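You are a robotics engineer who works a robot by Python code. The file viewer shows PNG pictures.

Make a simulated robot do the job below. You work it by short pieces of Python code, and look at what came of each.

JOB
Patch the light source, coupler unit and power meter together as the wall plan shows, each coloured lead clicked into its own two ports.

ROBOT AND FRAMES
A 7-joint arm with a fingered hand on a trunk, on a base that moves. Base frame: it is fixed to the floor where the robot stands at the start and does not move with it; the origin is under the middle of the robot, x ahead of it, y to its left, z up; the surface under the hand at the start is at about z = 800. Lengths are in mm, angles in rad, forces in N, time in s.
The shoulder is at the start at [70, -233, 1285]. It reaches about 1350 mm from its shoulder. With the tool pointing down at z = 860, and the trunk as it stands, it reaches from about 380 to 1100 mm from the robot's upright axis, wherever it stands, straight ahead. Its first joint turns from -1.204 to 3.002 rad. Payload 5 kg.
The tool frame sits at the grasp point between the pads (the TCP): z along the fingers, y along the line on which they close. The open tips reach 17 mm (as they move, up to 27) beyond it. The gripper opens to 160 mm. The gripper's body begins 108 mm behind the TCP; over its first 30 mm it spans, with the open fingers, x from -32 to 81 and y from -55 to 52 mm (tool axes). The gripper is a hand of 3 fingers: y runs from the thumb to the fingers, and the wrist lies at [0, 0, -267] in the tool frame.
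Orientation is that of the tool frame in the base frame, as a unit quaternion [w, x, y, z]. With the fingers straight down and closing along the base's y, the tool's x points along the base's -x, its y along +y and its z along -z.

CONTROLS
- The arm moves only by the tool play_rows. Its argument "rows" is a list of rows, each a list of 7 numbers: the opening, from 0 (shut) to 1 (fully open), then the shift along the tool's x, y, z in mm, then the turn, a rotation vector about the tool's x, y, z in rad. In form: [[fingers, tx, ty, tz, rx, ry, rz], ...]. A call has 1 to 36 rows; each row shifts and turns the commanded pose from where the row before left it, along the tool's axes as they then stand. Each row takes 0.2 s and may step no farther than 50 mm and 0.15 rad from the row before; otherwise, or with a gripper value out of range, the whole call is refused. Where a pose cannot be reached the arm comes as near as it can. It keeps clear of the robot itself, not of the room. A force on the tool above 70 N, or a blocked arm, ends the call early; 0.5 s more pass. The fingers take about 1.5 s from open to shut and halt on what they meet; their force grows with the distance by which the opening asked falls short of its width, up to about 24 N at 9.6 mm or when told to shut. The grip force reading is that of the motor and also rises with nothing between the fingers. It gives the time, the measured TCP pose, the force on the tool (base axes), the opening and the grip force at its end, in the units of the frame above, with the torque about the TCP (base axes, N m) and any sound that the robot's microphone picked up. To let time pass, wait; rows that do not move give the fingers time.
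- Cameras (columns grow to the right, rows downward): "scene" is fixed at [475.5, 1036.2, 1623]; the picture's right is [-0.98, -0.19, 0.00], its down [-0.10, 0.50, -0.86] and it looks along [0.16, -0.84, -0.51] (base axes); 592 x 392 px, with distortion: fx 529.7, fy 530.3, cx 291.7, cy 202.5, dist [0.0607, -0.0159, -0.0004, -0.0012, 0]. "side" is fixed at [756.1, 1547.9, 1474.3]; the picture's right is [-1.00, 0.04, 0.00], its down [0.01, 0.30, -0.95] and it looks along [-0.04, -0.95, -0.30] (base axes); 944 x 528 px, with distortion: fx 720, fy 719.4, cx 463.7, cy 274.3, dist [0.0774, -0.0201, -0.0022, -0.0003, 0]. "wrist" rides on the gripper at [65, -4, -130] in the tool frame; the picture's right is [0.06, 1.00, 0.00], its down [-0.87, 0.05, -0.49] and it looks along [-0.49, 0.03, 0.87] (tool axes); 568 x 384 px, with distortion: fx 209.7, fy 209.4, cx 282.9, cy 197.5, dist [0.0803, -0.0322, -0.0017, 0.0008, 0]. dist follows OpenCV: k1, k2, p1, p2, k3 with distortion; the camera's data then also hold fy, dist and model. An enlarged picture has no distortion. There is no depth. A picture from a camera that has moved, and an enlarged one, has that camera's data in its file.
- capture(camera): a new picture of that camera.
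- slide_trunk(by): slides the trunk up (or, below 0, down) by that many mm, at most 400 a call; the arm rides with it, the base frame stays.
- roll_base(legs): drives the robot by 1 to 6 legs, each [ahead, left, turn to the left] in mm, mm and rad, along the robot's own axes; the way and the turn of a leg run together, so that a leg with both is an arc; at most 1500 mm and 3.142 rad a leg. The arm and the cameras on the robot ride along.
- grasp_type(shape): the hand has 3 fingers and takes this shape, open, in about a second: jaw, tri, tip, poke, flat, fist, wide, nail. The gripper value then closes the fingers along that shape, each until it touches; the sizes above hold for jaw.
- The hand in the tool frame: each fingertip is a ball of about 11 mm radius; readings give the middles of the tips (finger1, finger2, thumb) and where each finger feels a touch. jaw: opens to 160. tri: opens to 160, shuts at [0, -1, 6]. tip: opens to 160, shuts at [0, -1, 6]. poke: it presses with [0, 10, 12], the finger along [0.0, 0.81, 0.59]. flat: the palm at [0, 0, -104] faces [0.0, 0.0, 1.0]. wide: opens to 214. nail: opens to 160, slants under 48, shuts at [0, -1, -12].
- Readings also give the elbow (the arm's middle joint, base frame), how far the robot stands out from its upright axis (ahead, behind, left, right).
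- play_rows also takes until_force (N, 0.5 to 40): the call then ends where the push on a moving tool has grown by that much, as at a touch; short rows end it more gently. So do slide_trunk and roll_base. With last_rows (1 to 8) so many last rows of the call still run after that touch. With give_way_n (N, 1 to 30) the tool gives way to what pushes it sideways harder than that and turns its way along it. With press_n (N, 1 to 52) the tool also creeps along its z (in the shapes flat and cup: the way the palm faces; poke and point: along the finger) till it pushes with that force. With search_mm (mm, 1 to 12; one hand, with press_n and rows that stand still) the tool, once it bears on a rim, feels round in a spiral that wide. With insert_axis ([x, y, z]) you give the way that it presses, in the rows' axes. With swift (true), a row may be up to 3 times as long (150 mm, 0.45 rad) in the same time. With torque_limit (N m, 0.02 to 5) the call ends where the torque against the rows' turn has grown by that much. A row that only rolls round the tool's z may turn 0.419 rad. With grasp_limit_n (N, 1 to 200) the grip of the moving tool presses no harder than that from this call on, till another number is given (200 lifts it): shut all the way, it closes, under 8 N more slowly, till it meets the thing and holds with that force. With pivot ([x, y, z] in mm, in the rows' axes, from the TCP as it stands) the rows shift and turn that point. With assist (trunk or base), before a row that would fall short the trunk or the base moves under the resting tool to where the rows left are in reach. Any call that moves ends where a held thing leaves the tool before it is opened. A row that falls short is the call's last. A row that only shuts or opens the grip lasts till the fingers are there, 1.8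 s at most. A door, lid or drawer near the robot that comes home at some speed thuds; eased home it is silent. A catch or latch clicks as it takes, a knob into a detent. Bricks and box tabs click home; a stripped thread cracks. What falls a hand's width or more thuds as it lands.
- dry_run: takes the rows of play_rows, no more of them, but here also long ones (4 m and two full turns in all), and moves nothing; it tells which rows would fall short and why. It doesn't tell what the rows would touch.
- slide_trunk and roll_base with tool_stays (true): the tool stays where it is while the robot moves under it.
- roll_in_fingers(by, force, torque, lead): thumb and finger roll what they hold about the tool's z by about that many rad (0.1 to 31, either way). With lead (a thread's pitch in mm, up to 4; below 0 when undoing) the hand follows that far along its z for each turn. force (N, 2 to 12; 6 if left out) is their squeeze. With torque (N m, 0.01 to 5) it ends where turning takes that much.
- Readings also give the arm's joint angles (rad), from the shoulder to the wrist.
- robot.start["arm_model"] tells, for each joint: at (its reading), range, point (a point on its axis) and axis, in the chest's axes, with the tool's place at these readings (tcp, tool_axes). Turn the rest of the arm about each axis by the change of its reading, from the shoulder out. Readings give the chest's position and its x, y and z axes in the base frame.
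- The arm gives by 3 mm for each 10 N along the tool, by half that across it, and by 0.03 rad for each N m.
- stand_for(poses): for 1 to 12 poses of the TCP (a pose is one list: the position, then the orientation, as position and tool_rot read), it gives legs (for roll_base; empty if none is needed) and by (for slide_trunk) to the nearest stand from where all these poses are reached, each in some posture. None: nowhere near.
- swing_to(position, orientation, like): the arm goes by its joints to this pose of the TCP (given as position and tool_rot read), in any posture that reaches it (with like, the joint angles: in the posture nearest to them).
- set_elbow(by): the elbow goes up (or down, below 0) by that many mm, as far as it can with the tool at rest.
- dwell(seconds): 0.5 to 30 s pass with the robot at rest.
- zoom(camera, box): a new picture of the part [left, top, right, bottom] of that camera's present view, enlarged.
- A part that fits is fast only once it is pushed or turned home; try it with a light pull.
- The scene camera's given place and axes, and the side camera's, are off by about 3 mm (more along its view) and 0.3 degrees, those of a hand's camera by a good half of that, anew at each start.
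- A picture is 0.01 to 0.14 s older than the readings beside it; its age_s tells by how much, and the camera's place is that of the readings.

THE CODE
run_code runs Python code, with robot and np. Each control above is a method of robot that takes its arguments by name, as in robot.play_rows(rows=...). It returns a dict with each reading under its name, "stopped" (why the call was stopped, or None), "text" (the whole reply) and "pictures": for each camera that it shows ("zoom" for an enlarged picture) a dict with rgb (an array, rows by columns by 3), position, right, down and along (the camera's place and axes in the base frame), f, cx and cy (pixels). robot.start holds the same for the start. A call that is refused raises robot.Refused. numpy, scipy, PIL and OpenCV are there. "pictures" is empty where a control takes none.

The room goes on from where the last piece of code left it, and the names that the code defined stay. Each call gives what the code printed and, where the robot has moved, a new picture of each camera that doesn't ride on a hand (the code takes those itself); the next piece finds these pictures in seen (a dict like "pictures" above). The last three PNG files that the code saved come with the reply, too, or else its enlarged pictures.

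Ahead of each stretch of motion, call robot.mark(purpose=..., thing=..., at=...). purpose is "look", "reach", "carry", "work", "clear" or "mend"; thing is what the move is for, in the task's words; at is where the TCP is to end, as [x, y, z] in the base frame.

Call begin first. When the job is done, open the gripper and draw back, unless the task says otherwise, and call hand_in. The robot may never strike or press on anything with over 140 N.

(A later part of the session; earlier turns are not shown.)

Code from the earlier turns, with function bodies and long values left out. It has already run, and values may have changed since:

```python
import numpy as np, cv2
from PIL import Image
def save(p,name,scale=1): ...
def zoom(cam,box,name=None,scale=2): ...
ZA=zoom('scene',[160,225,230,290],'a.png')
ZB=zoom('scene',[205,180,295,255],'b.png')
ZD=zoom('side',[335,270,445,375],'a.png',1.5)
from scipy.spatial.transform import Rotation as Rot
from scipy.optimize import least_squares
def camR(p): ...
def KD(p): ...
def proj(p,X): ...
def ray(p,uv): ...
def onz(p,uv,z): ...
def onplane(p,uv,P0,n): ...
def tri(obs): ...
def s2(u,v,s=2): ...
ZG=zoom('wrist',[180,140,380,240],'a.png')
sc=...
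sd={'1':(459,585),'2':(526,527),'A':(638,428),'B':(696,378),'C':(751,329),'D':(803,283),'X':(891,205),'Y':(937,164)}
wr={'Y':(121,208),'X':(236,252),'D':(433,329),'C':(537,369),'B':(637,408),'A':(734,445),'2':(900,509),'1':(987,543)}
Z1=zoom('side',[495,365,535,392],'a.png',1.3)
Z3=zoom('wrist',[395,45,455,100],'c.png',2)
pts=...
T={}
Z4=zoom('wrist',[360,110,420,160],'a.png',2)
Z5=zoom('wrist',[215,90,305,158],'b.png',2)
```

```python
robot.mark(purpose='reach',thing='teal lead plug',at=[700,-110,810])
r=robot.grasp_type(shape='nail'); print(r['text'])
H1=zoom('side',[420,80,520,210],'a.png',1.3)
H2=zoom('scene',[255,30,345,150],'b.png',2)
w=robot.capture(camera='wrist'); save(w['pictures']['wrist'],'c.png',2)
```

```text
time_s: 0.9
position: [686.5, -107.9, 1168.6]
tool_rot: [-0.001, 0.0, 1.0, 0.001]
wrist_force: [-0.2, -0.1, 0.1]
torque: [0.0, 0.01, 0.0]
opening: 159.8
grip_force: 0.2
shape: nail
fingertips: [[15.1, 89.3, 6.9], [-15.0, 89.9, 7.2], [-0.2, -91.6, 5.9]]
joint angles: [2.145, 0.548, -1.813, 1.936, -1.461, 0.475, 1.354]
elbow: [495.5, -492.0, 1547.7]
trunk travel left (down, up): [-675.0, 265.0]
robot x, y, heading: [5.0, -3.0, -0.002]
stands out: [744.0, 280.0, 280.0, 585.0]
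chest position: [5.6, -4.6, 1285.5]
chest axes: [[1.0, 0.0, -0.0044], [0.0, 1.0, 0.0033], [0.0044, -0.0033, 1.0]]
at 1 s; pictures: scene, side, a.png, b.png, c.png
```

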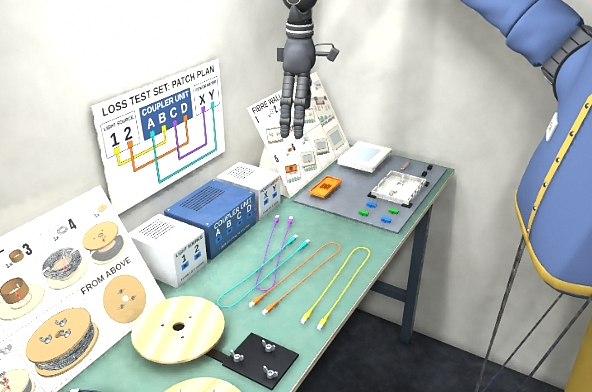

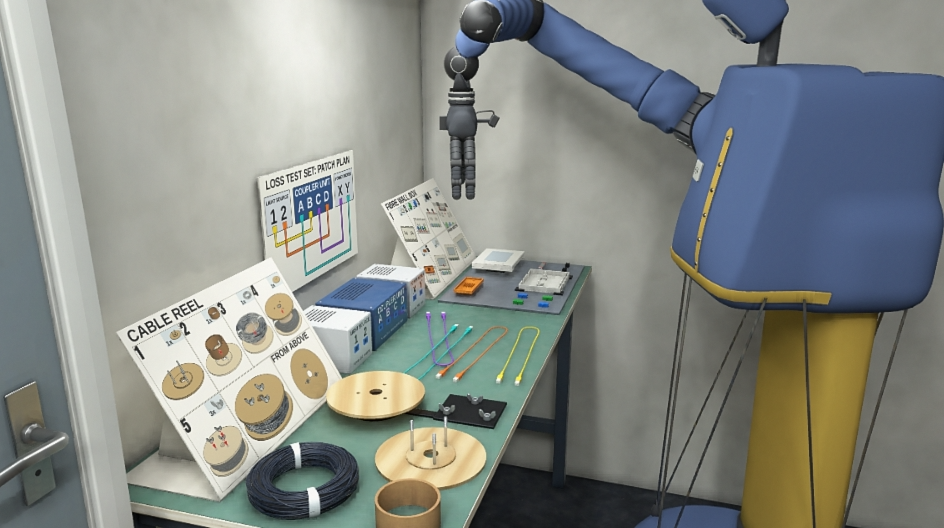

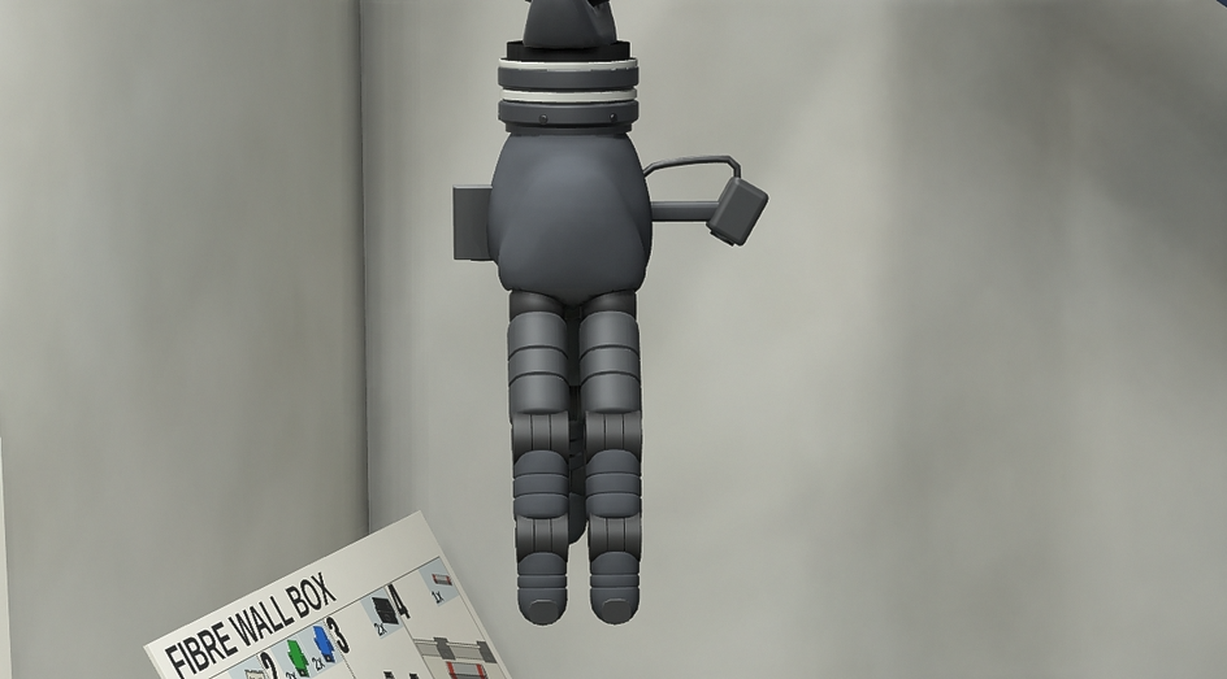

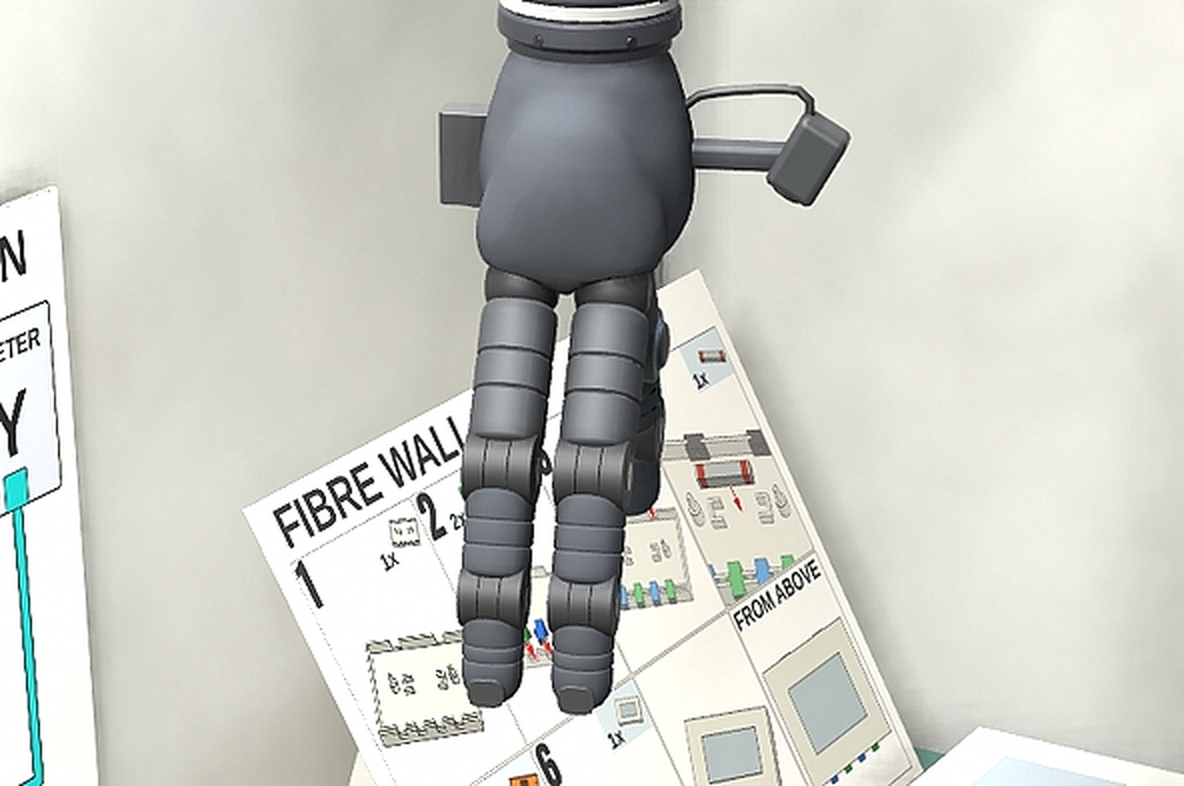

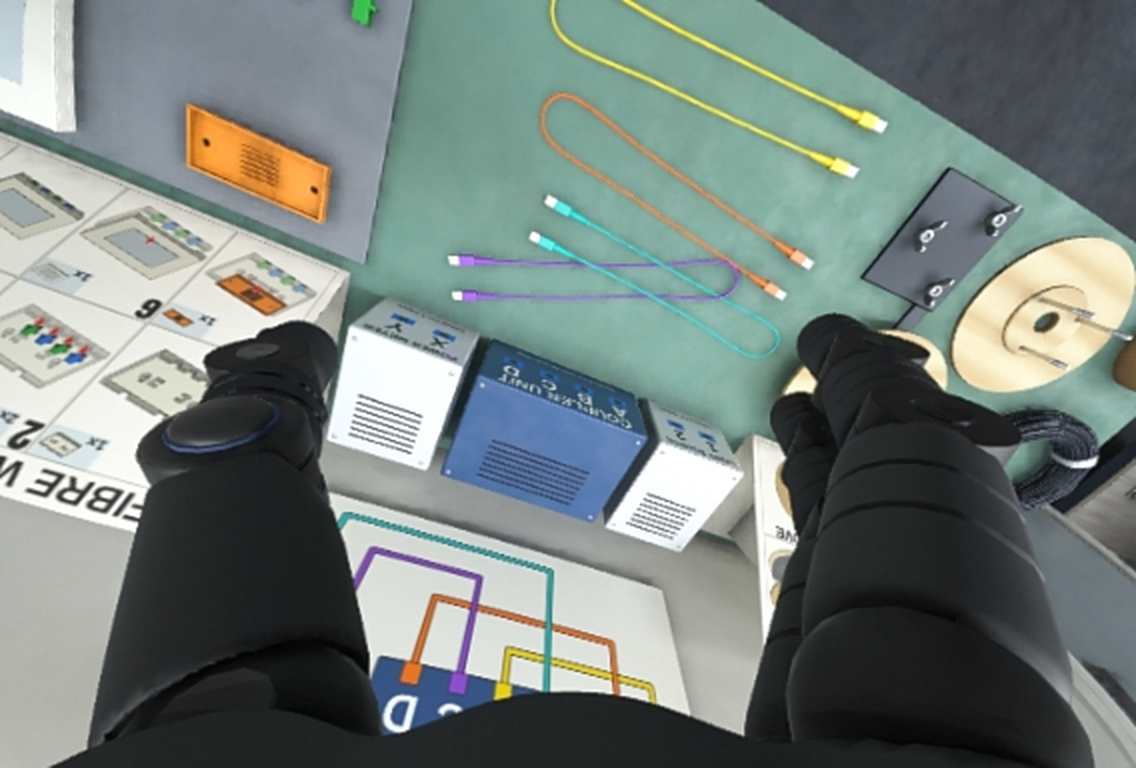

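```python
ZT=805.7
def plugpose(p,c4,z=ZT,s=2):
    # corners of the top: nose tip a,b ; body rear a,b
    X=[onz(p,s2(*c,s),z-(0.5 if i<2 else 0)) for i,c in enumerate(c4)]
    tip=(X[0]+X[1])/2; rear=(X[2]+X[3])/2; d=tip-rear
    return tip,rear,np.degrees(np.arctan2(d[1],d[0])),np.linalg.norm(d[:2])
PL={'Y1':plugpose(Z3,[(597,603),(633,541),(440,535),(479,463)]),'Y2':plugpose(Z3,[(783,303),(823,235),(621,230),(666,149)]),
'O1':plugpose(Z4,[(587,606),(625,561),(451,522),(495,467)]),'O2':plugpose(Z4,[(779,378),(819,329),(640,289),(686,229)]),
'T1':plugpose(Z5,[(619,322),(638,281),(748,390),(768,343)]),'T2':plugpose(Z5,[(709,122),(729,80),(840,200),(862,152)]),
'V1':plugpose(Z5,[(182,666),(180,625),(318,675),(318,627)]),'V2':plugpose(Z5,[(164,468),(162,424),(304,477),(304,426)])}
for k,v in PL.items(): print(k,*v)
def Rof(psi,th):
    psi,th=np.radians([psi,th]); f=np.array([np.cos(psi),np.sin(psi),0]); Z=np.array([0,0,1.]); l=np.cross(Z,f)
    z=-Z*np.cos(th)+f*np.sin(th); return np.column_stack([np.cross(l,z),l,z])
def Rq(q): return Rot.from_quat([q[1],q[2],q[3],q[0]]).as_matrix()
def qR(R): q=Rot.from_matrix(R).as_quat(); return [q[3],q[0],q[1],q[2]]
def relrows(P0,R0,poses,g=0.2):
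    rows=[]
    for P,R in poses:
        rows.append([g,*map(float,R0.T@(P-P0)),*map(float,Rot.from_matrix(R0.T@R).as_rotvec())]); P0,R0=P,R
    return rows
P0=np.array(r['position']);R0=Rq(r['tool_rot'])
PORT={k:tri([(ZD,s2(*sd[k],1.5)),(ZG,s2(*wr[k]))])[0] for k in sc}
for th in [0,20,35]:
  for k,pt in [('T1','A'),('T2','Y'),('V1','C'),('Y2','1'),('O1','D')]:
    tip,rear,psi,_=PL[k]
    ps=[(rear+[0,0,80],Rof(psi,th)),(rear,Rof(psi,th)),(rear+[0,0,60],Rof(psi,th)),(PORT[pt]-np.array([.94,-.34,0])*60,Rof(-19.75,th)),(PORT[pt]-np.array([.94,-.34,0])*10,Rof(-19.75,th))]
    d=robot.dry_run(rows=relrows(P0,R0,ps)); print(th,k,pt,d['text'])
```

```text
Y1 [622.82 182.92 805.2 ] [615.03 156.63 805.7 ] 73.48552744768067 27.418575522966833
Y2 [584.29 194.58 805.2 ] [576.54 168.39 805.7 ] 73.51204053254234 27.314963578657817
O1 [750.02 153.51 805.2 ] [737.59 128.73 805.7 ] 63.36840108923494 27.716712153960344
O2 [713.97 171.47 805.2 ] [701.72 146.57 805.7 ] 63.80555927049711 27.750815533424305
T1 [ 697.26 -145.23  805.2 ] [ 707.67 -119.66  805.7 ] -112.15828036191688 27.610123628301725
T2 [ 660.87 -129.15  805.2 ] [ 672.19 -103.77  805.7 ] -114.04012708317039 27.79314444195409
V1 [ 770.33 -236.23  805.2 ] [ 769.61 -207.89  805.7 ] -88.55531931364777 28.343604499697634
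V2 [ 730.13 -237.02  805.2 ] [ 729.38 -209.    805.7 ] -88.47006279915513 28.0299409670067
0 T1 A would fall short: row 1, 2, 3, 4 (row 1: joint 5, 7 at its end (1 is at the shoulder); short by 37.0 mm and 0.262 rad; another posture of the arm reaches the last pose; with assist the robot looks for a place from which the rows are in reach)
fingertips at the last pose, as now bent (base frame): [[888.0, 64.0, 839.0], [916.0, 54.0, 840.0], [841.0, -112.0, 842.0]]
0 T2 Y would fall short: row 1, 2, 3, 4 (row 1: joint 5, 7 at its end (1 is at the shoulder); short by 53.0 mm and 0.367 rad; another posture of the arm reaches the last pose; with assist the robot looks for a place from which the rows are in reach)
fingertips at the last pose, as now bent (base frame): [[797.0, -190.0, 838.0], [825.0, -200.0, 838.0], [750.0, -366.0, 840.0]]
0 V1 C every row is in reach
fingertips at the last pose, as now bent (base frame): [[857.0, -23.0, 839.0], [885.0, -33.0, 839.0], [809.0, -199.0, 841.0]]
0 Y2 1 every row is in reach
fingertips at the last pose, as now bent (base frame): [[932.0, 186.0, 840.0], [961.0, 176.0, 840.0], [885.0, 10.0, 842.0]]
0 O1 D every row is in reach
fingertips at the last pose, as now bent (base frame): [[841.0, -67.0, 839.0], [869.0, -77.0, 839.0], [794.0, -243.0, 841.0]]
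20 T1 A would fall short: row 1, 2, 3, 4 (row 1: joint 5, 7 at its end (1 is at the shoulder); short by 47.0 mm and 0.332 rad; another posture of the arm reaches the last pose; with assist the robot looks for a place from which the rows are in reach)
fingertips at the last pose, as now bent (base frame): [[891.0, 63.0, 835.0], [918.0, 54.0, 845.0], [842.0, -112.0, 842.0]]
20 T2 Y would fall short: row 1, 2, 3, 4 (row 1: joint 5, 7 at its end (1 is at the shoulder); short by 61.0 mm and 0.436 rad; another posture of the arm reaches the last pose; with assist the robot looks for a place from which the rows are in reach)
fingertips at the last pose, as now bent (base frame): [[800.0, -191.0, 833.0], [827.0, -201.0, 844.0], [751.0, -367.0, 841.0]]
20 V1 C every row is in reach
fingertips at the last pose, as now bent (base frame): [[860.0, -24.0, 834.0], [886.0, -34.0, 845.0], [811.0, -200.0, 842.0]]
20 Y2 1 every row is in reach
fingertips at the last pose, as now bent (base frame): [[935.0, 185.0, 835.0], [962.0, 175.0, 845.0], [886.0, 9.0, 842.0]]
20 O1 D every row is in reach
fingertips at the last pose, as now bent (base frame): [[844.0, -68.0, 834.0], [871.0, -78.0, 844.0], [795.0, -244.0, 841.0]]
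35 T1 A would fall short: row 1, 2, 3, 4 (row 1: joint 5, 7 at its end (1 is at the shoulder); short by 46.0 mm and 0.332 rad; another posture of the arm reaches the last pose; with assist the robot looks for a place from which the rows are in reach)
fingertips at the last pose, as now bent (base frame): [[894.0, 62.0, 832.0], [918.0, 54.0, 849.0], [843.0, -113.0, 843.0]]
35 T2 Y would fall short: row 1, 2, 3, 4 (row 1: joint 5, 7 at its end (1 is at the shoulder); short by 61.0 mm and 0.436 rad; another posture of the arm reaches the last pose; with assist the robot looks for a place from which the rows are in reach)
fingertips at the last pose, as now bent (base frame): [[803.0, -192.0, 831.0], [827.0, -201.0, 848.0], [752.0, -367.0, 841.0]]
35 V1 C every row is in reach
fingertips at the last pose, as now bent (base frame): [[863.0, -25.0, 832.0], [886.0, -34.0, 849.0], [812.0, -200.0, 842.0]]
35 Y2 1 every row is in reach
fingertips at the last pose, as now bent (base frame): [[939.0, 184.0, 832.0], [962.0, 176.0, 850.0], [888.0, 9.0, 843.0]]
35 O1 D every row is in reach
fingertips at the last pose, as now bent (base frame): [[848.0, -69.0, 831.0], [871.0, -78.0, 848.0], [796.0, -244.0, 842.0]]
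at 1 s; pictures: scene, side
```

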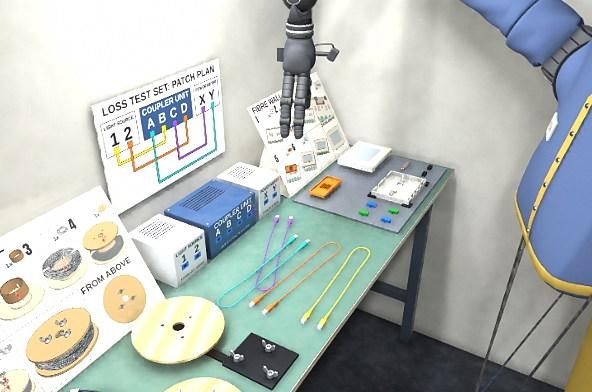

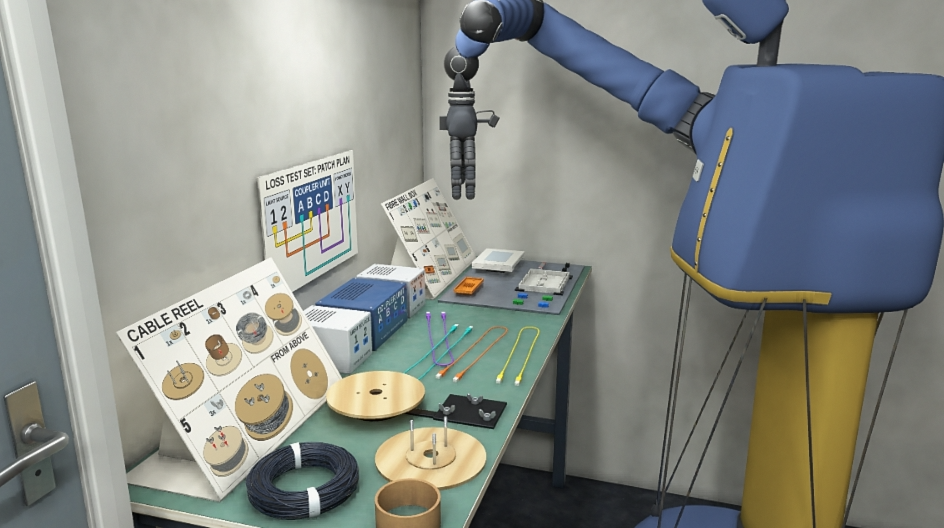

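```python
AM=robot.start['arm_model']; q0=np.array(AM['at']); QR=np.array(AM['range'])
AP=np.array(AM['point']); AX=np.array(AM['axis']); AX/=np.linalg.norm(AX,axis=1)[:,None]
def fk(q,chest,CA,full=False):
    R=np.eye(3);t=np.zeros(3);pts=[]
    for i in range(7):
        pts.append(R@AP[i]+t)
        Ri=Rot.from_rotvec(AX[i]*(q[i]-q0[i])).as_matrix()
        t=R@(AP[i]-Ri@AP[i])+t; R=R@Ri
    C=np.array(CA).T
    P=chest+C@(R@np.array(AM['tcp'])+t); RR=C@R@np.array(AM['tool_axes']).T
    return (P,RR,[chest+C@p for p in pts]) if full else (P,RR)
ch=np.array(r['chest position']);CA=r['chest axes']
print(fk(np.array(r['joint angles']),ch,CA,True))
def ik(P,R,qs,chest,CA,w=0.02,qref=None):
    qref=qs if qref is None else qref
    def f(q):
        p,rr=fk(q,chest,CA); return np.r_[(p-P),300*Rot.from_matrix(R.T@rr).as_rotvec(),w*100*(q-qref)]
    s=least_squares(f,np.clip(qs,QR[:,0]+1e-3,QR[:,1]-1e-3),bounds=(QR[:,0],QR[:,1])); return s.x,np.linalg.norm(s.fun[:6])
rng=np.random.default_rng(0)
for th in [0,25]:
  print('tilt',th)
  sols=[]
  for i in range(40):
    qs=rng.uniform(QR[:,0],QR[:,1]); q,e=ik(PL['T2'][1],Rof(-114,th),qs,ch,CA,w=0.001)
    if e<1: sols.append(q)
  for q in sorted(sols,key=lambda q:q[0]): print(q, fk(q,ch,CA,True)[2][3].round())
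```

```text
(array([ 680.21, -104.17, 1174.96]), array([[-1., -0.,  0.],
       [-0.,  1., -0.],
       [-0., -0., -1.]]), [array([  69.91, -145.6 , 1286.05]), array([  69.91, -233.61, 1286.06]), array([ 190.66, -321.31, 1364.12]), array([ 493.38, -494.93, 1549.19]), array([ 637.39,  -94.89, 1525.31]), array([ 679.63, -104.09, 1441.68]), array([ 679.72, -104.1 , 1386.68])])
tilt 0
[ 1.43  0.58 -1.65  1.91 -1.47 -0.16 -2.97] [ 555. -509. 1215.]
[ 1.43  0.58 -1.65  1.91 -1.47 -0.16 -2.97] [ 555. -509. 1215.]
[ 1.51  0.57 -1.76  1.92 -1.38 -0.12 -2.95] [ 561. -506. 1250.]
tilt 25
[ 1.83  0.13 -2.3   1.72 -1.27  0.31 -2.84] [ 619. -279. 1403.]
[ 1.97 -0.03 -2.57  1.76 -0.94  0.45 -2.73] [ 598. -196. 1477.]
[ 1.97 -0.03 -2.57  1.76 -0.94  0.45 -2.73] [ 598. -196. 1477.]
at 1 s; pictures: none, as the robot has not moved
```

```python
nv=np.array([.941,-.338,0]); tv=np.array([.338,.941,0])
def keyposes(th):
    K=[]
    for k,pt in [('T1','A'),('V1','C'),('V2','X'),('T2','Y'),('O1','D'),('O2','2'),('Y1','B'),('Y2','1')]:
        tip,rear,psi,_=PL[k]
        K+=[(k,rear+[0,0,5],Rof(psi,th)),(pt,PORT[pt]-nv*15,Rof(-19.75,th))]
    return K
qs0=np.array(r['joint angles'])
def ikm(P,R,qs,chest,CA):
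    mid=QR.mean(1);half=(QR[:,1]-QR[:,0])/2
    def f(q):
        p,rr=fk(q,chest,CA); return np.r_[(p-P),300*Rot.from_matrix(R.T@rr).as_rotvec(),3*((q-mid)/half)**4]
    s=least_squares(f,qs,max_nfev=40); q=s.x
    return q,np.linalg.norm(s.fun[:6]),np.minimum(q-QR[:,0],QR[:,1]-q)
import time;t0=time.time()
for th in [25]:
 for dx,dy,h,dz in [(0,0,0,0),(0,0,0,-150),(0,0,0,150),(-120,0,0,0),(0,200,0,0),(50,250,-.35,0),(80,350,-.35,0),(0,350,-.35,0),(0,350,0,0),(80,350,-.35,-150),(80,350,-.35,100)]:
    Rz=Rot.from_euler('z',h).as_matrix(); c=ch+[dx,dy,dz]; C=(Rz@np.array(CA).T).T
    out=[]
    for k,P,R in [kp for kp in keyposes(th) if kp[0] in ('T2','Y','Y2','1')]:
        qs=qs0.copy(); qs[6]=1.3-np.arctan2(-R[0,1],R[1,1])
        q,e,m=ikm(P,R,qs,c,C); out.append(f'{k}: e{e:.0f} m{m.min():.2f} j{m.argmin()+1} j7={q[6]:.2f}')
    print(th,(dx,dy,h,dz),' | '.join(out))
print(time.time()-t0)
```

```text
25 (0, 0, 0, 0) T2: e0 m-0.42 j7 j7=3.42 | Y: e0 m0.30 j5 j7=1.53 | Y2: e0 m0.44 j4 j7=0.30 | 1: e0 m0.29 j5 j7=1.71
25 (0, 0, 0, -150) T2: e0 m-0.41 j7 j7=3.41 | Y: e0 m0.26 j5 j7=1.60 | Y2: e0 m0.35 j4 j7=0.51 | 1: e0 m0.29 j5 j7=1.76
25 (0, 0, 0, 150) T2: e0 m-0.35 j7 j7=3.35 | Y: e0 m0.38 j5 j7=1.32 | Y2: e0 m0.53 j5 j7=-0.03 | 1: e0 m0.30 j5 j7=1.52
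25 (-120, 0, 0, 0) T2: e0 m-0.16 j7 j7=3.16 | Y: e0 m0.34 j5 j7=1.32 | Y2: e0 m0.52 j5 j7=0.10 | 1: e0 m0.28 j5 j7=1.35
25 (0, 200, 0, 0) T2: e0 m-0.23 j7 j7=3.23 | Y: e0 m0.35 j5 j7=1.06 | Y2: e0 m0.29 j4 j7=0.03 | 1: e0 m0.32 j5 j7=1.56
25 (50, 250, -0.35, 0) T2: e0 m-0.12 j7 j7=3.12 | Y: e0 m0.40 j5 j7=0.95 | Y2: e0 m0.34 j4 j7=-0.08 | 1: e0 m0.35 j5 j7=1.45
25 (80, 350, -0.35, 0) T2: e0 m-0.02 j7 j7=3.02 | Y: e0 m0.42 j5 j7=0.75 | Y2: e0 m0.28 j4 j7=-0.23 | 1: e0 m0.37 j5 j7=1.37
25 (0, 350, -0.35, 0) T2: e0 m0.10 j7 j7=2.90 | Y: e0 m0.43 j5 j7=0.70 | Y2: e0 m0.45 j4 j7=-0.28 | 1: e0 m0.37 j5 j7=1.21
25 (0, 350, 0, 0) T2: e0 m0.00 j7 j7=3.00 | Y: e0 m0.41 j5 j7=0.72 | Y2: e0 m0.27 j4 j7=-0.24 | 1: e0 m0.34 j5 j7=1.34
25 (80, 350, -0.35, -150) T2: e0 m-0.00 j7 j7=3.00 | Y: e0 m0.34 j5 j7=0.87 | Y2: e0 m0.17 j4 j7=-0.01 | 1: e0 m0.36 j5 j7=1.45
25 (80, 350, -0.35, 100) T2: e0 m0.01 j7 j7=2.99 | Y: e0 m0.50 j5 j7=0.61 | Y2: e0 m0.39 j4 j7=-0.41 | 1: e0 m0.38 j5 j7=1.24
4.666735410690308
at 1 s; pictures: none, as the robot has not moved
```

```python
from scipy.spatial.transform import Slerp
from scipy.interpolate import CubicSpline, PchipInterpolator
FL=np.diag([-1.,-1,1])
def RT(psi,th,flip): return Rof(psi,th)@FL if flip else Rof(psi,th)
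last=r
def cur(): return np.array(last['position'],float),Rq(last['tool_rot'])
def show(r,keys=('time_s','position','wrist_force','torque','opening','grip_force','fingertips','joint angles')):
    print('stopped:',r['stopped'],'|',' | '.join(f'{k}: {r.get(k)}' for k in keys))
    std={'time_s','position','tool_rot','wrist_force','torque','opening','grip_force','shape','fingertips','joint angles','elbow','trunk travel left (down, up)','robot x, y, heading','stands out','chest position','chest axes'}
    for l in r['text'].split('\n'):
        if l.split(':')[0] not in std: print('   >',l)
def pathposes(wps,v=40.,w=0.12,ease=True,start=None):
    P0,R0=cur() if start is None else start
    Ps=[P0]+[np.array(p,float) for p,_ in wps]; Rs=[R0]+[R for _,R in wps]
    seg=[max(np.linalg.norm(Ps[i+1]-Ps[i])/v,Rot.from_matrix(Rs[i].T@Rs[i+1]).magnitude()/w,1e-3) for i in range(len(wps))]
    s=np.r_[0,np.cumsum(seg)]
    fp=PchipInterpolator(s,np.array(Ps)) ; fr=Slerp(s,Rot.from_matrix(np.array(Rs)))
    n=int(np.ceil(s[-1]))+(2 if ease and s[-1]>2 else 0)
    while True:
        wts=np.ones(n)
        if ease and n>=5: wts[0]=wts[-1]=.4; wts[1]=wts[-2]=.8
        u=np.minimum(np.cumsum(wts)/wts.sum()*s[-1],s[-1])
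        poses=[(fp(x),fr(x).as_matrix()) for x in u]
        rows=np.array(relrows(P0,R0,poses))
        if np.linalg.norm(rows[:,1:4],axis=1).max()<49 and np.linalg.norm(rows[:,4:],axis=1).max()<.148: return poses
        n+=1
def mkrows(wps,g,**k):
    P0,R0=cur(); rows=relrows(P0,R0,pathposes(wps,**k))
    for i,row in enumerate(rows): row[0]=float(g if np.isscalar(g) else g[0]+(g[1]-g[0])*min(1,(i+1)/max(1,len(rows)-2)))
    return rows
def play(rows,**kw):
    global last
    last=robot.play_rows(rows=rows,**kw); show(last); return last
def move(wps,g,v=40.,w=.12,check=True,ease=True,**kw):
    rows=mkrows(wps,g,v=v,w=w,ease=ease)
    if check:
        d=robot.dry_run(rows=rows)
        if 'every row is in reach' not in d['text']: print(d['text']); raise RuntimeError('reach')
    res=play(rows,**kw)
    P,R=cur(); print('   err',P-wps[-1][0],np.degrees(Rot.from_matrix(R@wps[-1][1].T).as_rotvec()),'rows',len(rows)); return res
def hd(psi): return np.array([np.cos(np.radians(psi)),np.sin(np.radians(psi)),0])
tip,rear,psi,_=PL['T1']
G=rear+hd(psi)*5; tgt=np.array([G[0],G[1],880.])
robot.mark(purpose='reach',thing='teal lead plug',at=list(map(float,tgt)))
move([(tgt,RT(psi,15,True))],22/160)
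w=robot.capture(camera='wrist'); save(w['pictures']['wrist'],'c.png',2)
def zoomat(cam,X,half,name=None,scale=None):
    full=robot.capture(camera=cam)['pictures'][cam]; u,v=proj(full,X)[0]; H,W=full['rgb'].shape[:2]
    hh=half*H/W
    box=[u-half,v-hh,u+half,v+hh]
    dx=max(0,-box[0])-max(0,box[2]-W); dy=max(0,-box[1])-max(0,box[3]-H)
    box=[float(box[0]+dx),float(box[1]+dy),float(box[2]+dx),float(box[3]+dy)]
    return zoom(cam,box,name,scale or (1.25 if cam=='side' else 2))
H1=zoomat('side',tgt+[0,0,10],70,'a.png'); H2=zoomat('scene',tgt+[0,0,10],60,'b.png')
```

```text
stopped: None | time_s: 4.6 | position: [704.1, -123.0, 882.3] | wrist_force: [0.1, -0.8, -0.2] | torque: [-0.04, 0.0, -0.01] | opening: 21.4 | grip_force: 0.0 | fingertips: [[15.6, 21.7, -12.1], [-15.1, 21.0, -11.4], [-0.3, -23.3, -12.5]] | joint angles: [1.977, 0.274, -2.278, 1.834, -1.171, 0.3, 0.251]
   > joints allow a turn about the tool's z of: [2.793, -3.316]
   err [-1.69  1.29  2.3 ] [ 0.11 -0.26 -0.27] rows 13
at 5 s; pictures: scene, side, c.png, a.png, b.png
```

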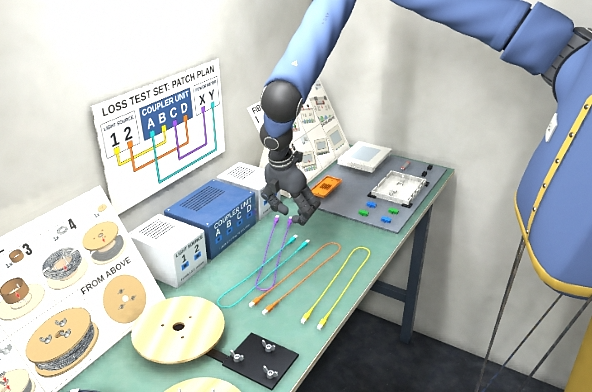

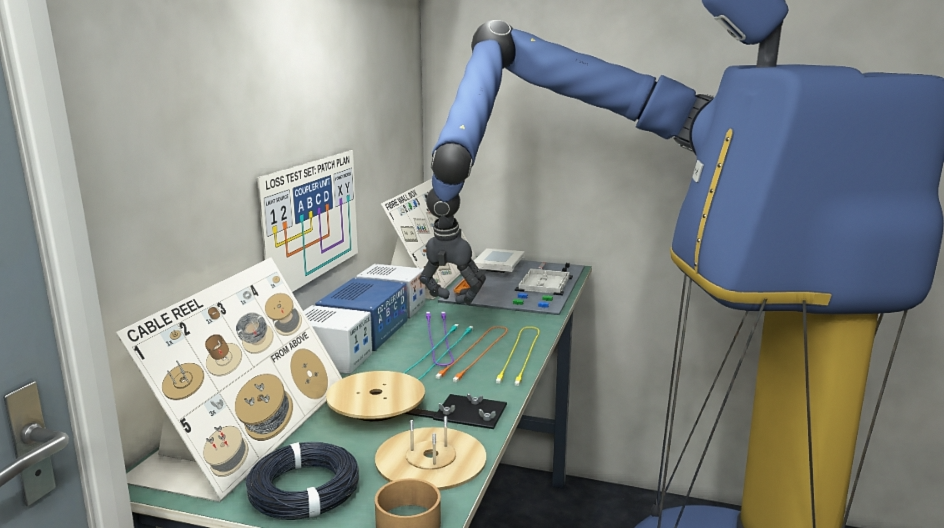

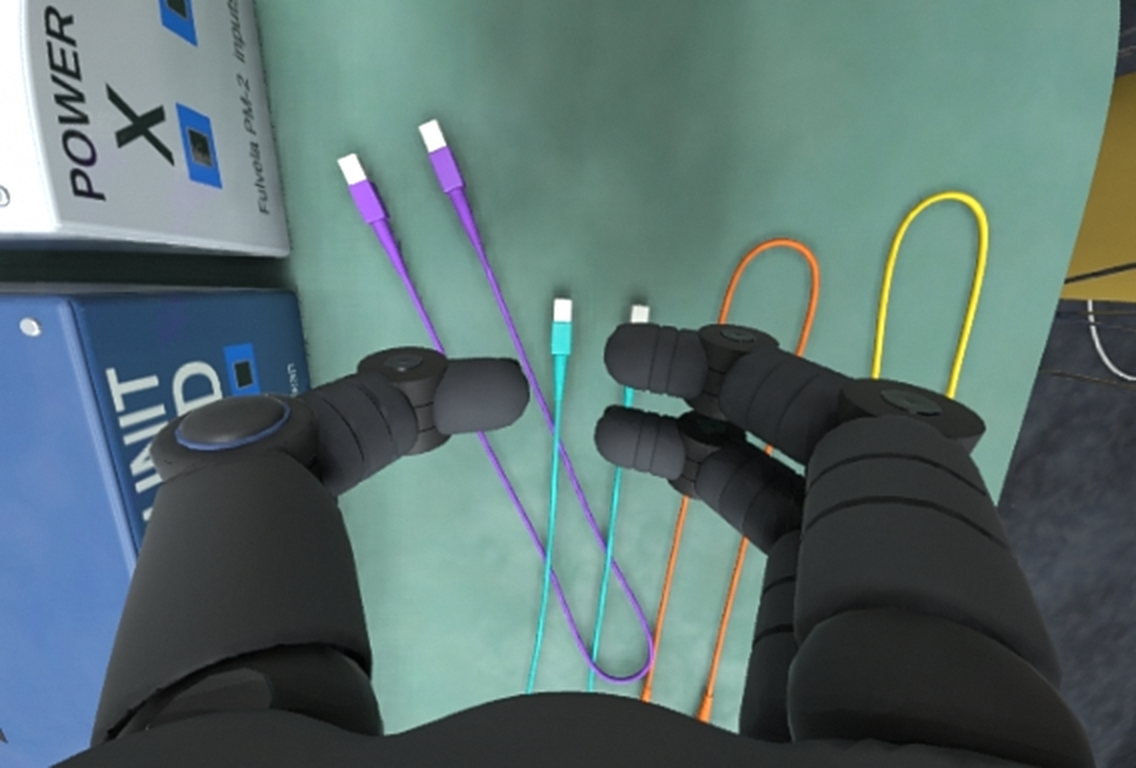

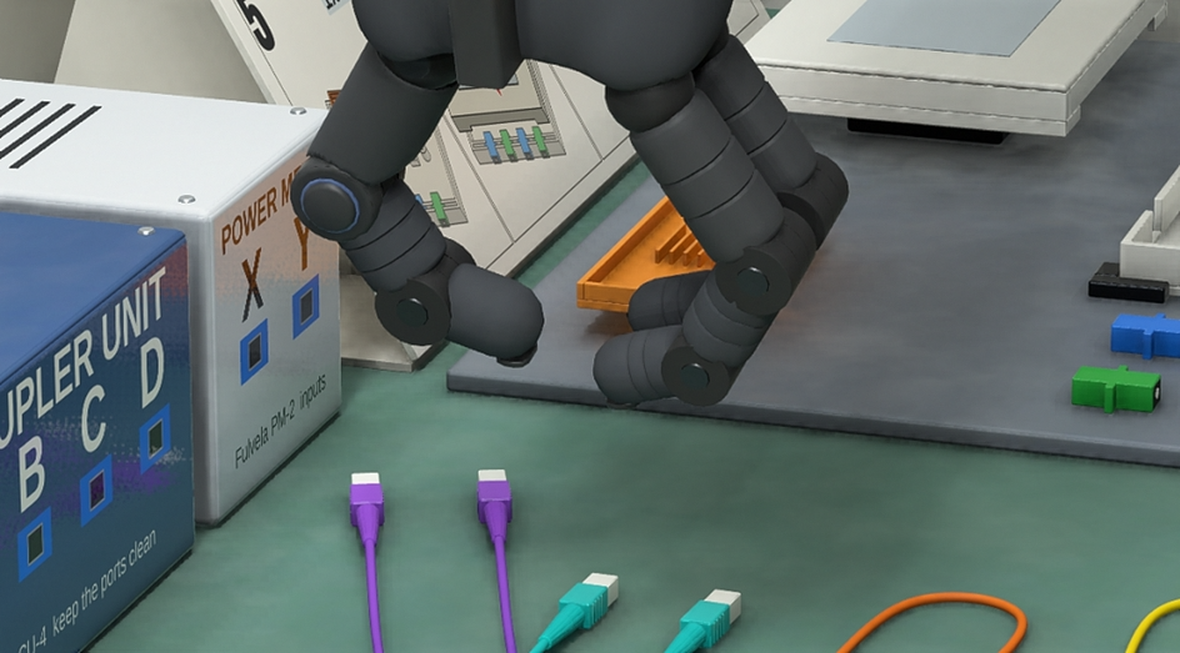

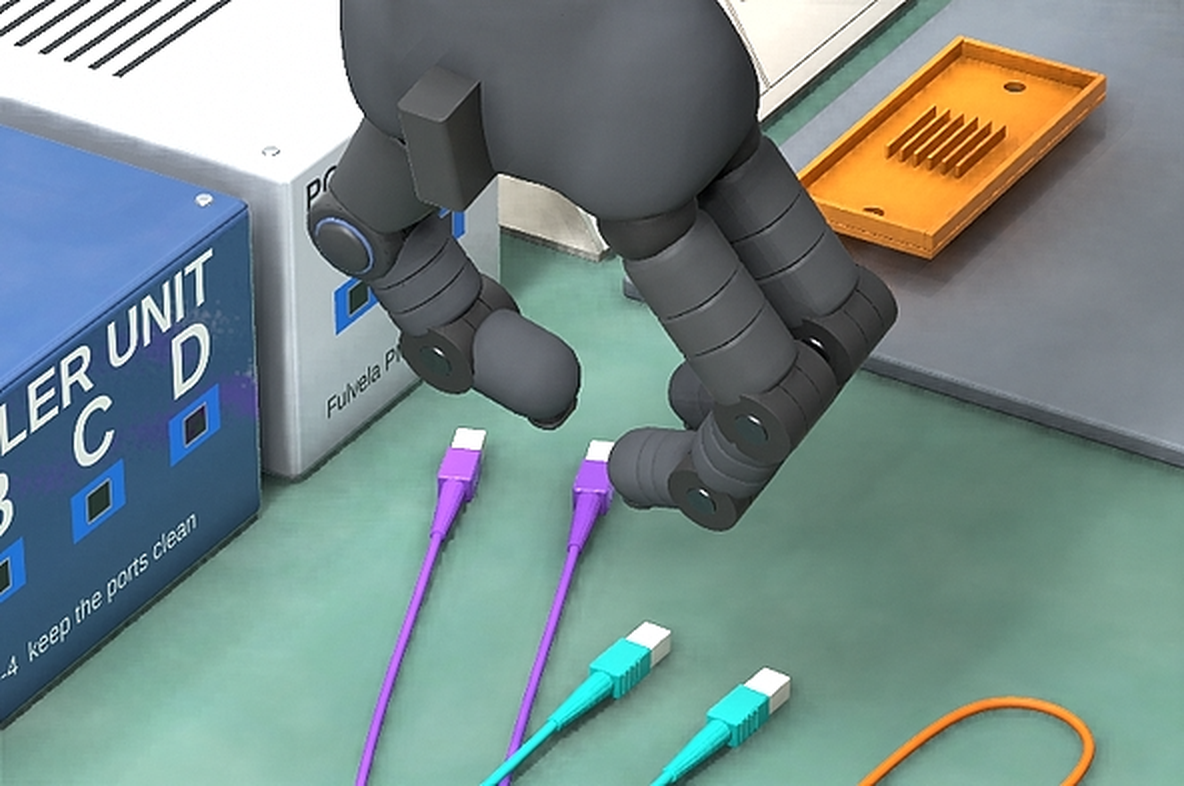

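```python
P,R=cur()
H1=zoomat('side',P+R@[0,0,-12],24,'a.png'); H2=zoomat('wrist',P+R@[0,0,-12],70,'b.png')
H3=zoomat('wrist',PORT['X'],50,'c.png')
ft=np.array(last['fingertips']); print(proj(H1,P+ft@R.T)*1.25, H1['f']*1.25/np.linalg.norm(P-H1['position']))
print(proj(H2,P+ft@R.T)*2)
print(proj(H3,PORT['X'])*2)
```

```text
[[789.   279.73]
 [704.4  414.09]
 [418.11 303.54]] 7.7913022843555755
[[867.08 217.86]
 [805.2  547.67]
 [273.07 372.69]]
[[573.57 383.31]]
at 5 s; pictures: a.png, b.png, c.png
```

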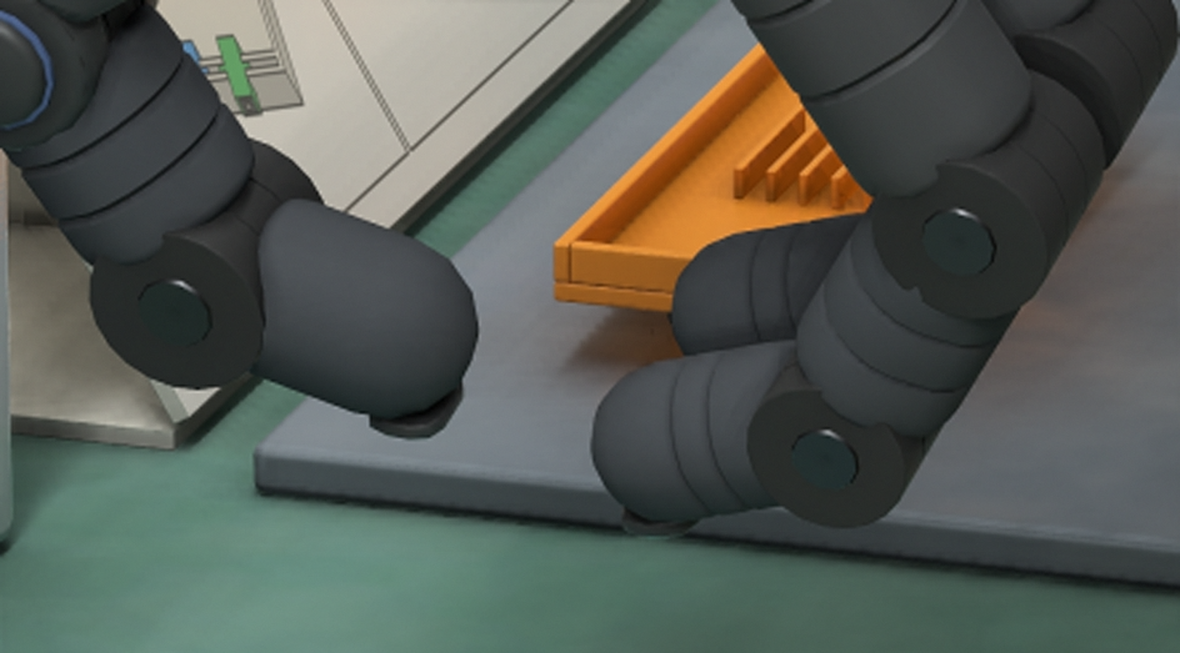

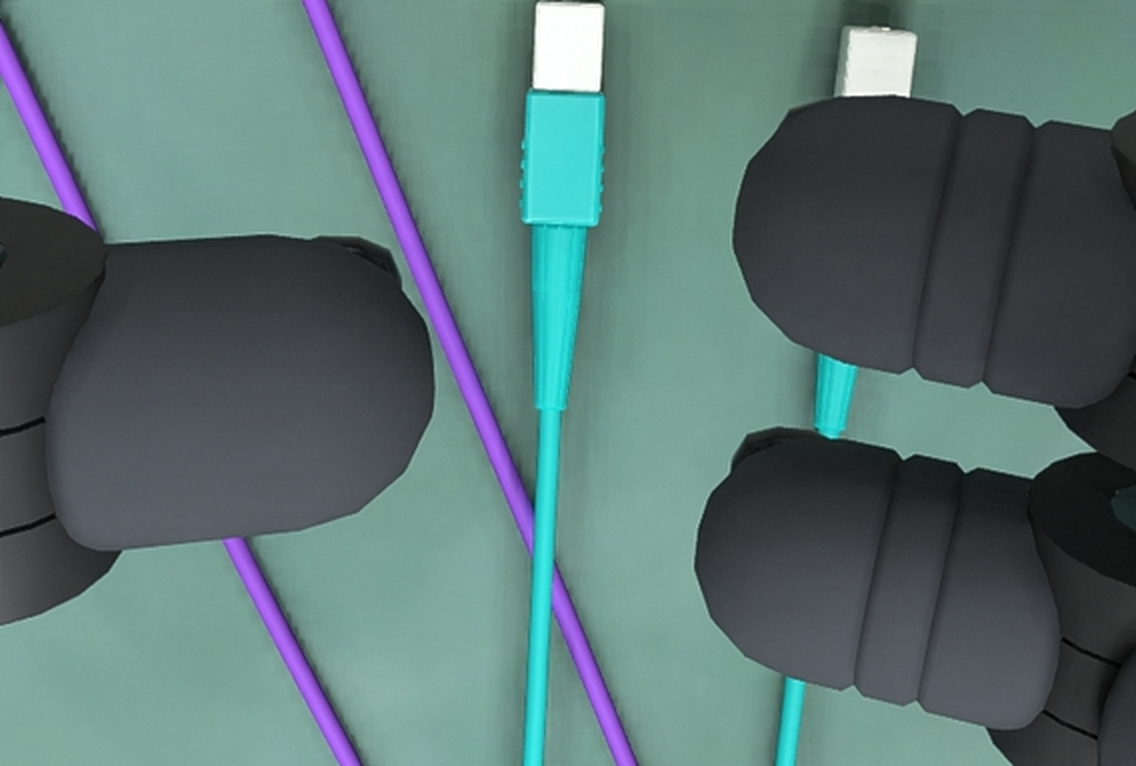

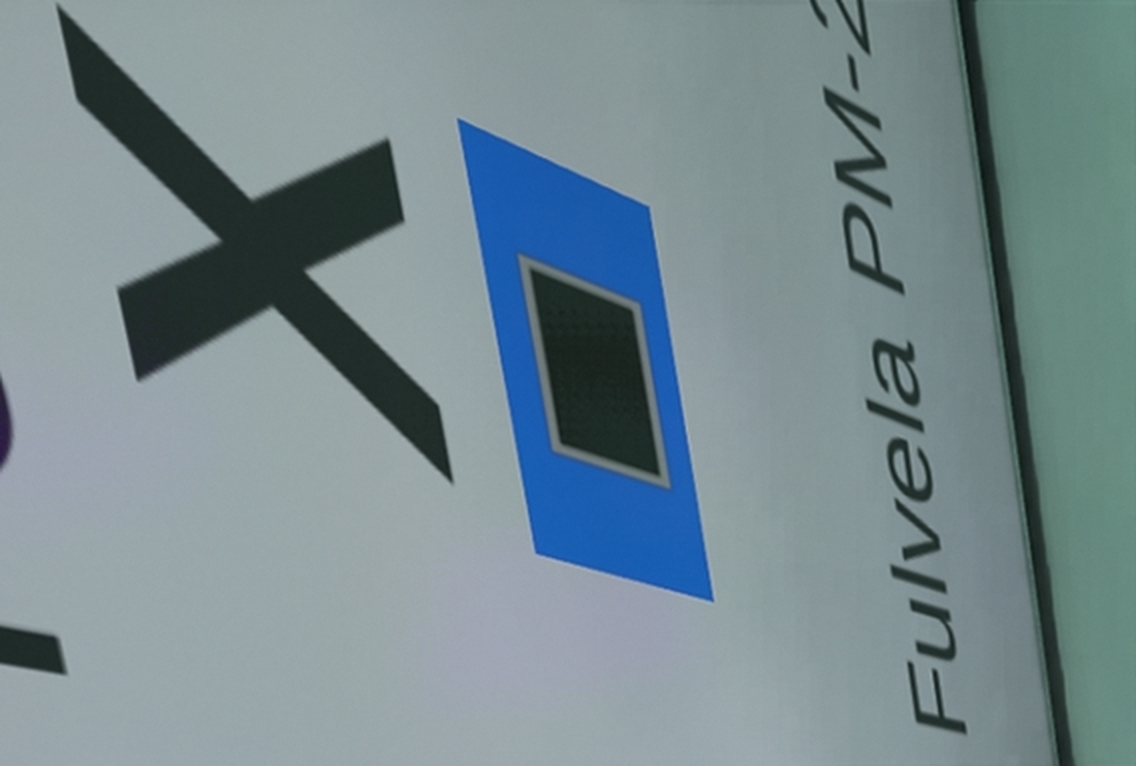

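```python
from scipy.ndimage import map_coordinates, gaussian_filter1d
UP=np.array([0,0,1.])
CORR={c:np.zeros(6) for c in ('wrist','side','scene')}
def fix(p,cam,corr=None):
    c=CORR[cam] if corr is None else corr
    R=camR(p); R2=Rot.from_rotvec(c[3:]).as_matrix()@R
    q=dict(p); q['position']=np.array(p['position'])+R.T@c[:3]; q['right'],q['down'],q['along']=R2; return q
def rectify(p,C,e1,e2,w,h,res=10):
    a=np.arange(-w*res,w*res+1)/res; b=np.arange(-h*res,h*res+1)/res
    A,B=np.meshgrid(a,b); X=C+A[...,None]*e1+B[...,None]*e2
    uv=proj(p,X.reshape(-1,3)).reshape(*A.shape,2).astype(np.float32)
    return cv2.remap(np.ascontiguousarray(p['rgb']),uv[...,0],uv[...,1],cv2.INTER_CUBIC),a,b
def edgepos(prof,ax,x0,sgn,win):
    g=gaussian_filter1d(prof.astype(float),2.5,order=1)*sgn; m=np.abs(ax-x0)<win; gg=np.where(m,g,-1e9); i=gg.argmax()
    lo=i;hi=i
    while lo>0 and g[lo-1]>.5*g[i]: lo-=1
    while hi<len(g)-1 and g[hi+1]>.5*g[i]: hi+=1
    ww=g[lo:hi+1]-.5*g[i]; return (ax[lo:hi+1]*ww).sum()/ww.sum()
def findport(p,C,rng_=8):
    im,a,b=rectify(p,C,-tv,-UP,12+rng_,8+rng_); f=im.astype(float); bl=f[...,2]-f[...,0]
    tm=np.zeros((161,261),np.float32); tm[10:-10,15:-15]=1; tm[80-45:80+46,130-50:130+51]=0
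    res=cv2.matchTemplate(bl.astype(np.float32),tm,cv2.TM_CCOEFF_NORMED); j,i=np.unravel_index(res.argmax(),res.shape); ca,cb=a[i+130],b[j+80]
    ph=bl[np.abs(b-cb)<5].mean(0); pv=bl[:,(np.abs(a-ca)>6.5)&(np.abs(a-ca)<10)].mean(1)
    l,r_=edgepos(ph,a,ca-11.5,1,2.5),edgepos(ph,a,ca+11.5,-1,2.5); t,bo=edgepos(pv,b,cb-7,1,2.5),edgepos(pv,b,cb+7,-1,2.5)
    X=C-tv*(l+r_)/2-UP*(t+bo)/2
    return X,proj(p,X)[0],r_-l,bo-t,res.max(),im
OBS=[]
ims=[]
for k in '12ABCDXY':
    for cam in ('side','scene','wrist0','wrist'):
        if cam=='wrist0': p=ZG
        elif cam=='wrist':
            if k not in 'XD': continue
            p=zoomat('wrist',PORT[k],47)
        else: p=zoomat(cam,PORT[k],79 if cam=='side' else 49)
        C=PORT[k]
        if cam=='scene': C=onplane(*sc[k],PORT[k],nv)
        if cam=='side': C=onplane(ZD,s2(*sd[k],1.5),PORT[k],nv)
        X,uv,w_,h_,s_,im=findport(p,C,5); print(k,cam,X,round(w_,2),round(h_,2),round(float(s_),2))
        if s_>.6: OBS.append((cam[:5],p,'P'+k,uv))
        if k in 'XA1': ims.append(im)
Image.fromarray(np.vstack([np.hstack(ims[i:i+5]) for i in (0,5)])).save('a.png')
```

```text
1 side [926.86  92.82 844.85] 23.86 14.87 0.85
1 scene [922.55  80.82 836.4 ] 24.27 15.03 0.81
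1 wrist0 [926.61  92.12 844.35] 23.68 14.34 0.73
2 side [911.23  50.04 844.99] 23.83 14.85 0.85
2 scene [906.64  37.27 836.28] 24.27 15.01 0.81
2 wrist0 [910.69  48.54 844.23] 23.65 14.39 0.73
A side [883.06 -28.11 844.7 ] 24.18 15.06 0.74
A scene [878.09 -41.95 835.61] 24.44 15.2 0.71
A wrist0 [882.39 -29.97 843.42] 24.33 16.13 0.67
B side [867.49 -71.81 844.42] 24.19 15.06 0.73
B scene [862.36 -86.1  835.05] 24.45 15.21 0.71
B wrist0 [866.85 -73.6  842.44] 24.36 15.82 0.67
C side [ 851.87 -115.01  844.39] 24.18 15.04 0.74
C scene [ 846.45 -130.1   834.78] 24.48 15.2 0.71
C wrist0 [ 851.02 -117.36  841.96] 24.36 15.68 0.67
D side [ 836.27 -158.97  844.02] 24.2 15.08 0.72
D scene [ 830.74 -174.35  834.24] 24.5 15.21 0.71
D wrist0 [ 835.45 -161.25  840.95] 24.53 15.81 0.66
D wrist [ 835.27 -161.75  841.01] 21.68 15.56 0.63
X side [ 808.12 -237.56  843.75] 23.82 14.87 0.82
X scene [ 802.9  -252.1   833.78] 20.45 15.19 0.52
X wrist0 [ 806.97 -240.76  839.68] 24.22 14.8 0.73
X wrist [ 806.77 -241.32  840.29] 24.98 15.57 0.62
Y side [ 792.52 -281.27  843.56] 23.84 14.85 0.82
Y scene [ 786.15 -299.02  830.03] 22.56 8.62 0.32
Y wrist0 [ 791.16 -285.08  838.86] 24.22 14.7 0.73
at 5 s; pictures: a.png
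```

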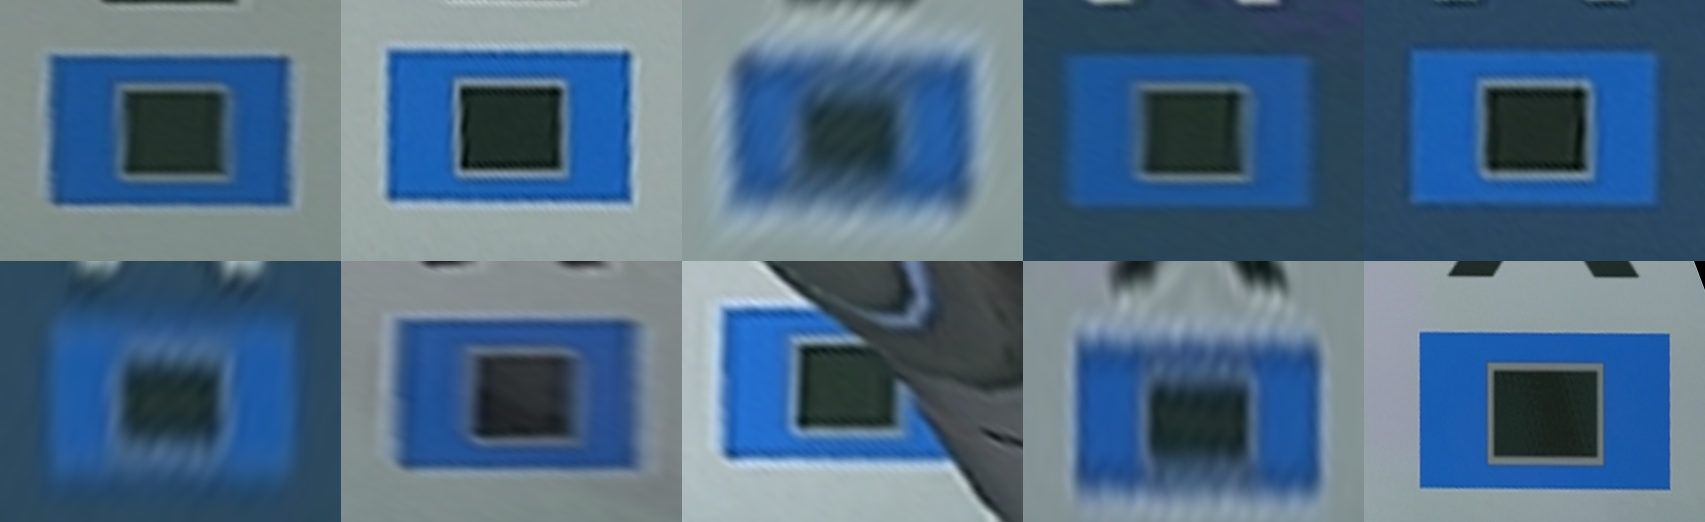

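```python
W1=zoomat('wrist',(PL['V1'][1]+PL['V2'][1])/2+[0,-8,0],52,'a.png')
W2=zoomat('wrist',PL['T1'][1],47,'b.png')
S1=zoomat('scene',(PL['T1'][1]+PL['T2'][1])/2,20,'c.png')
```

```text
at 5 s; pictures: a.png, b.png, c.png
```

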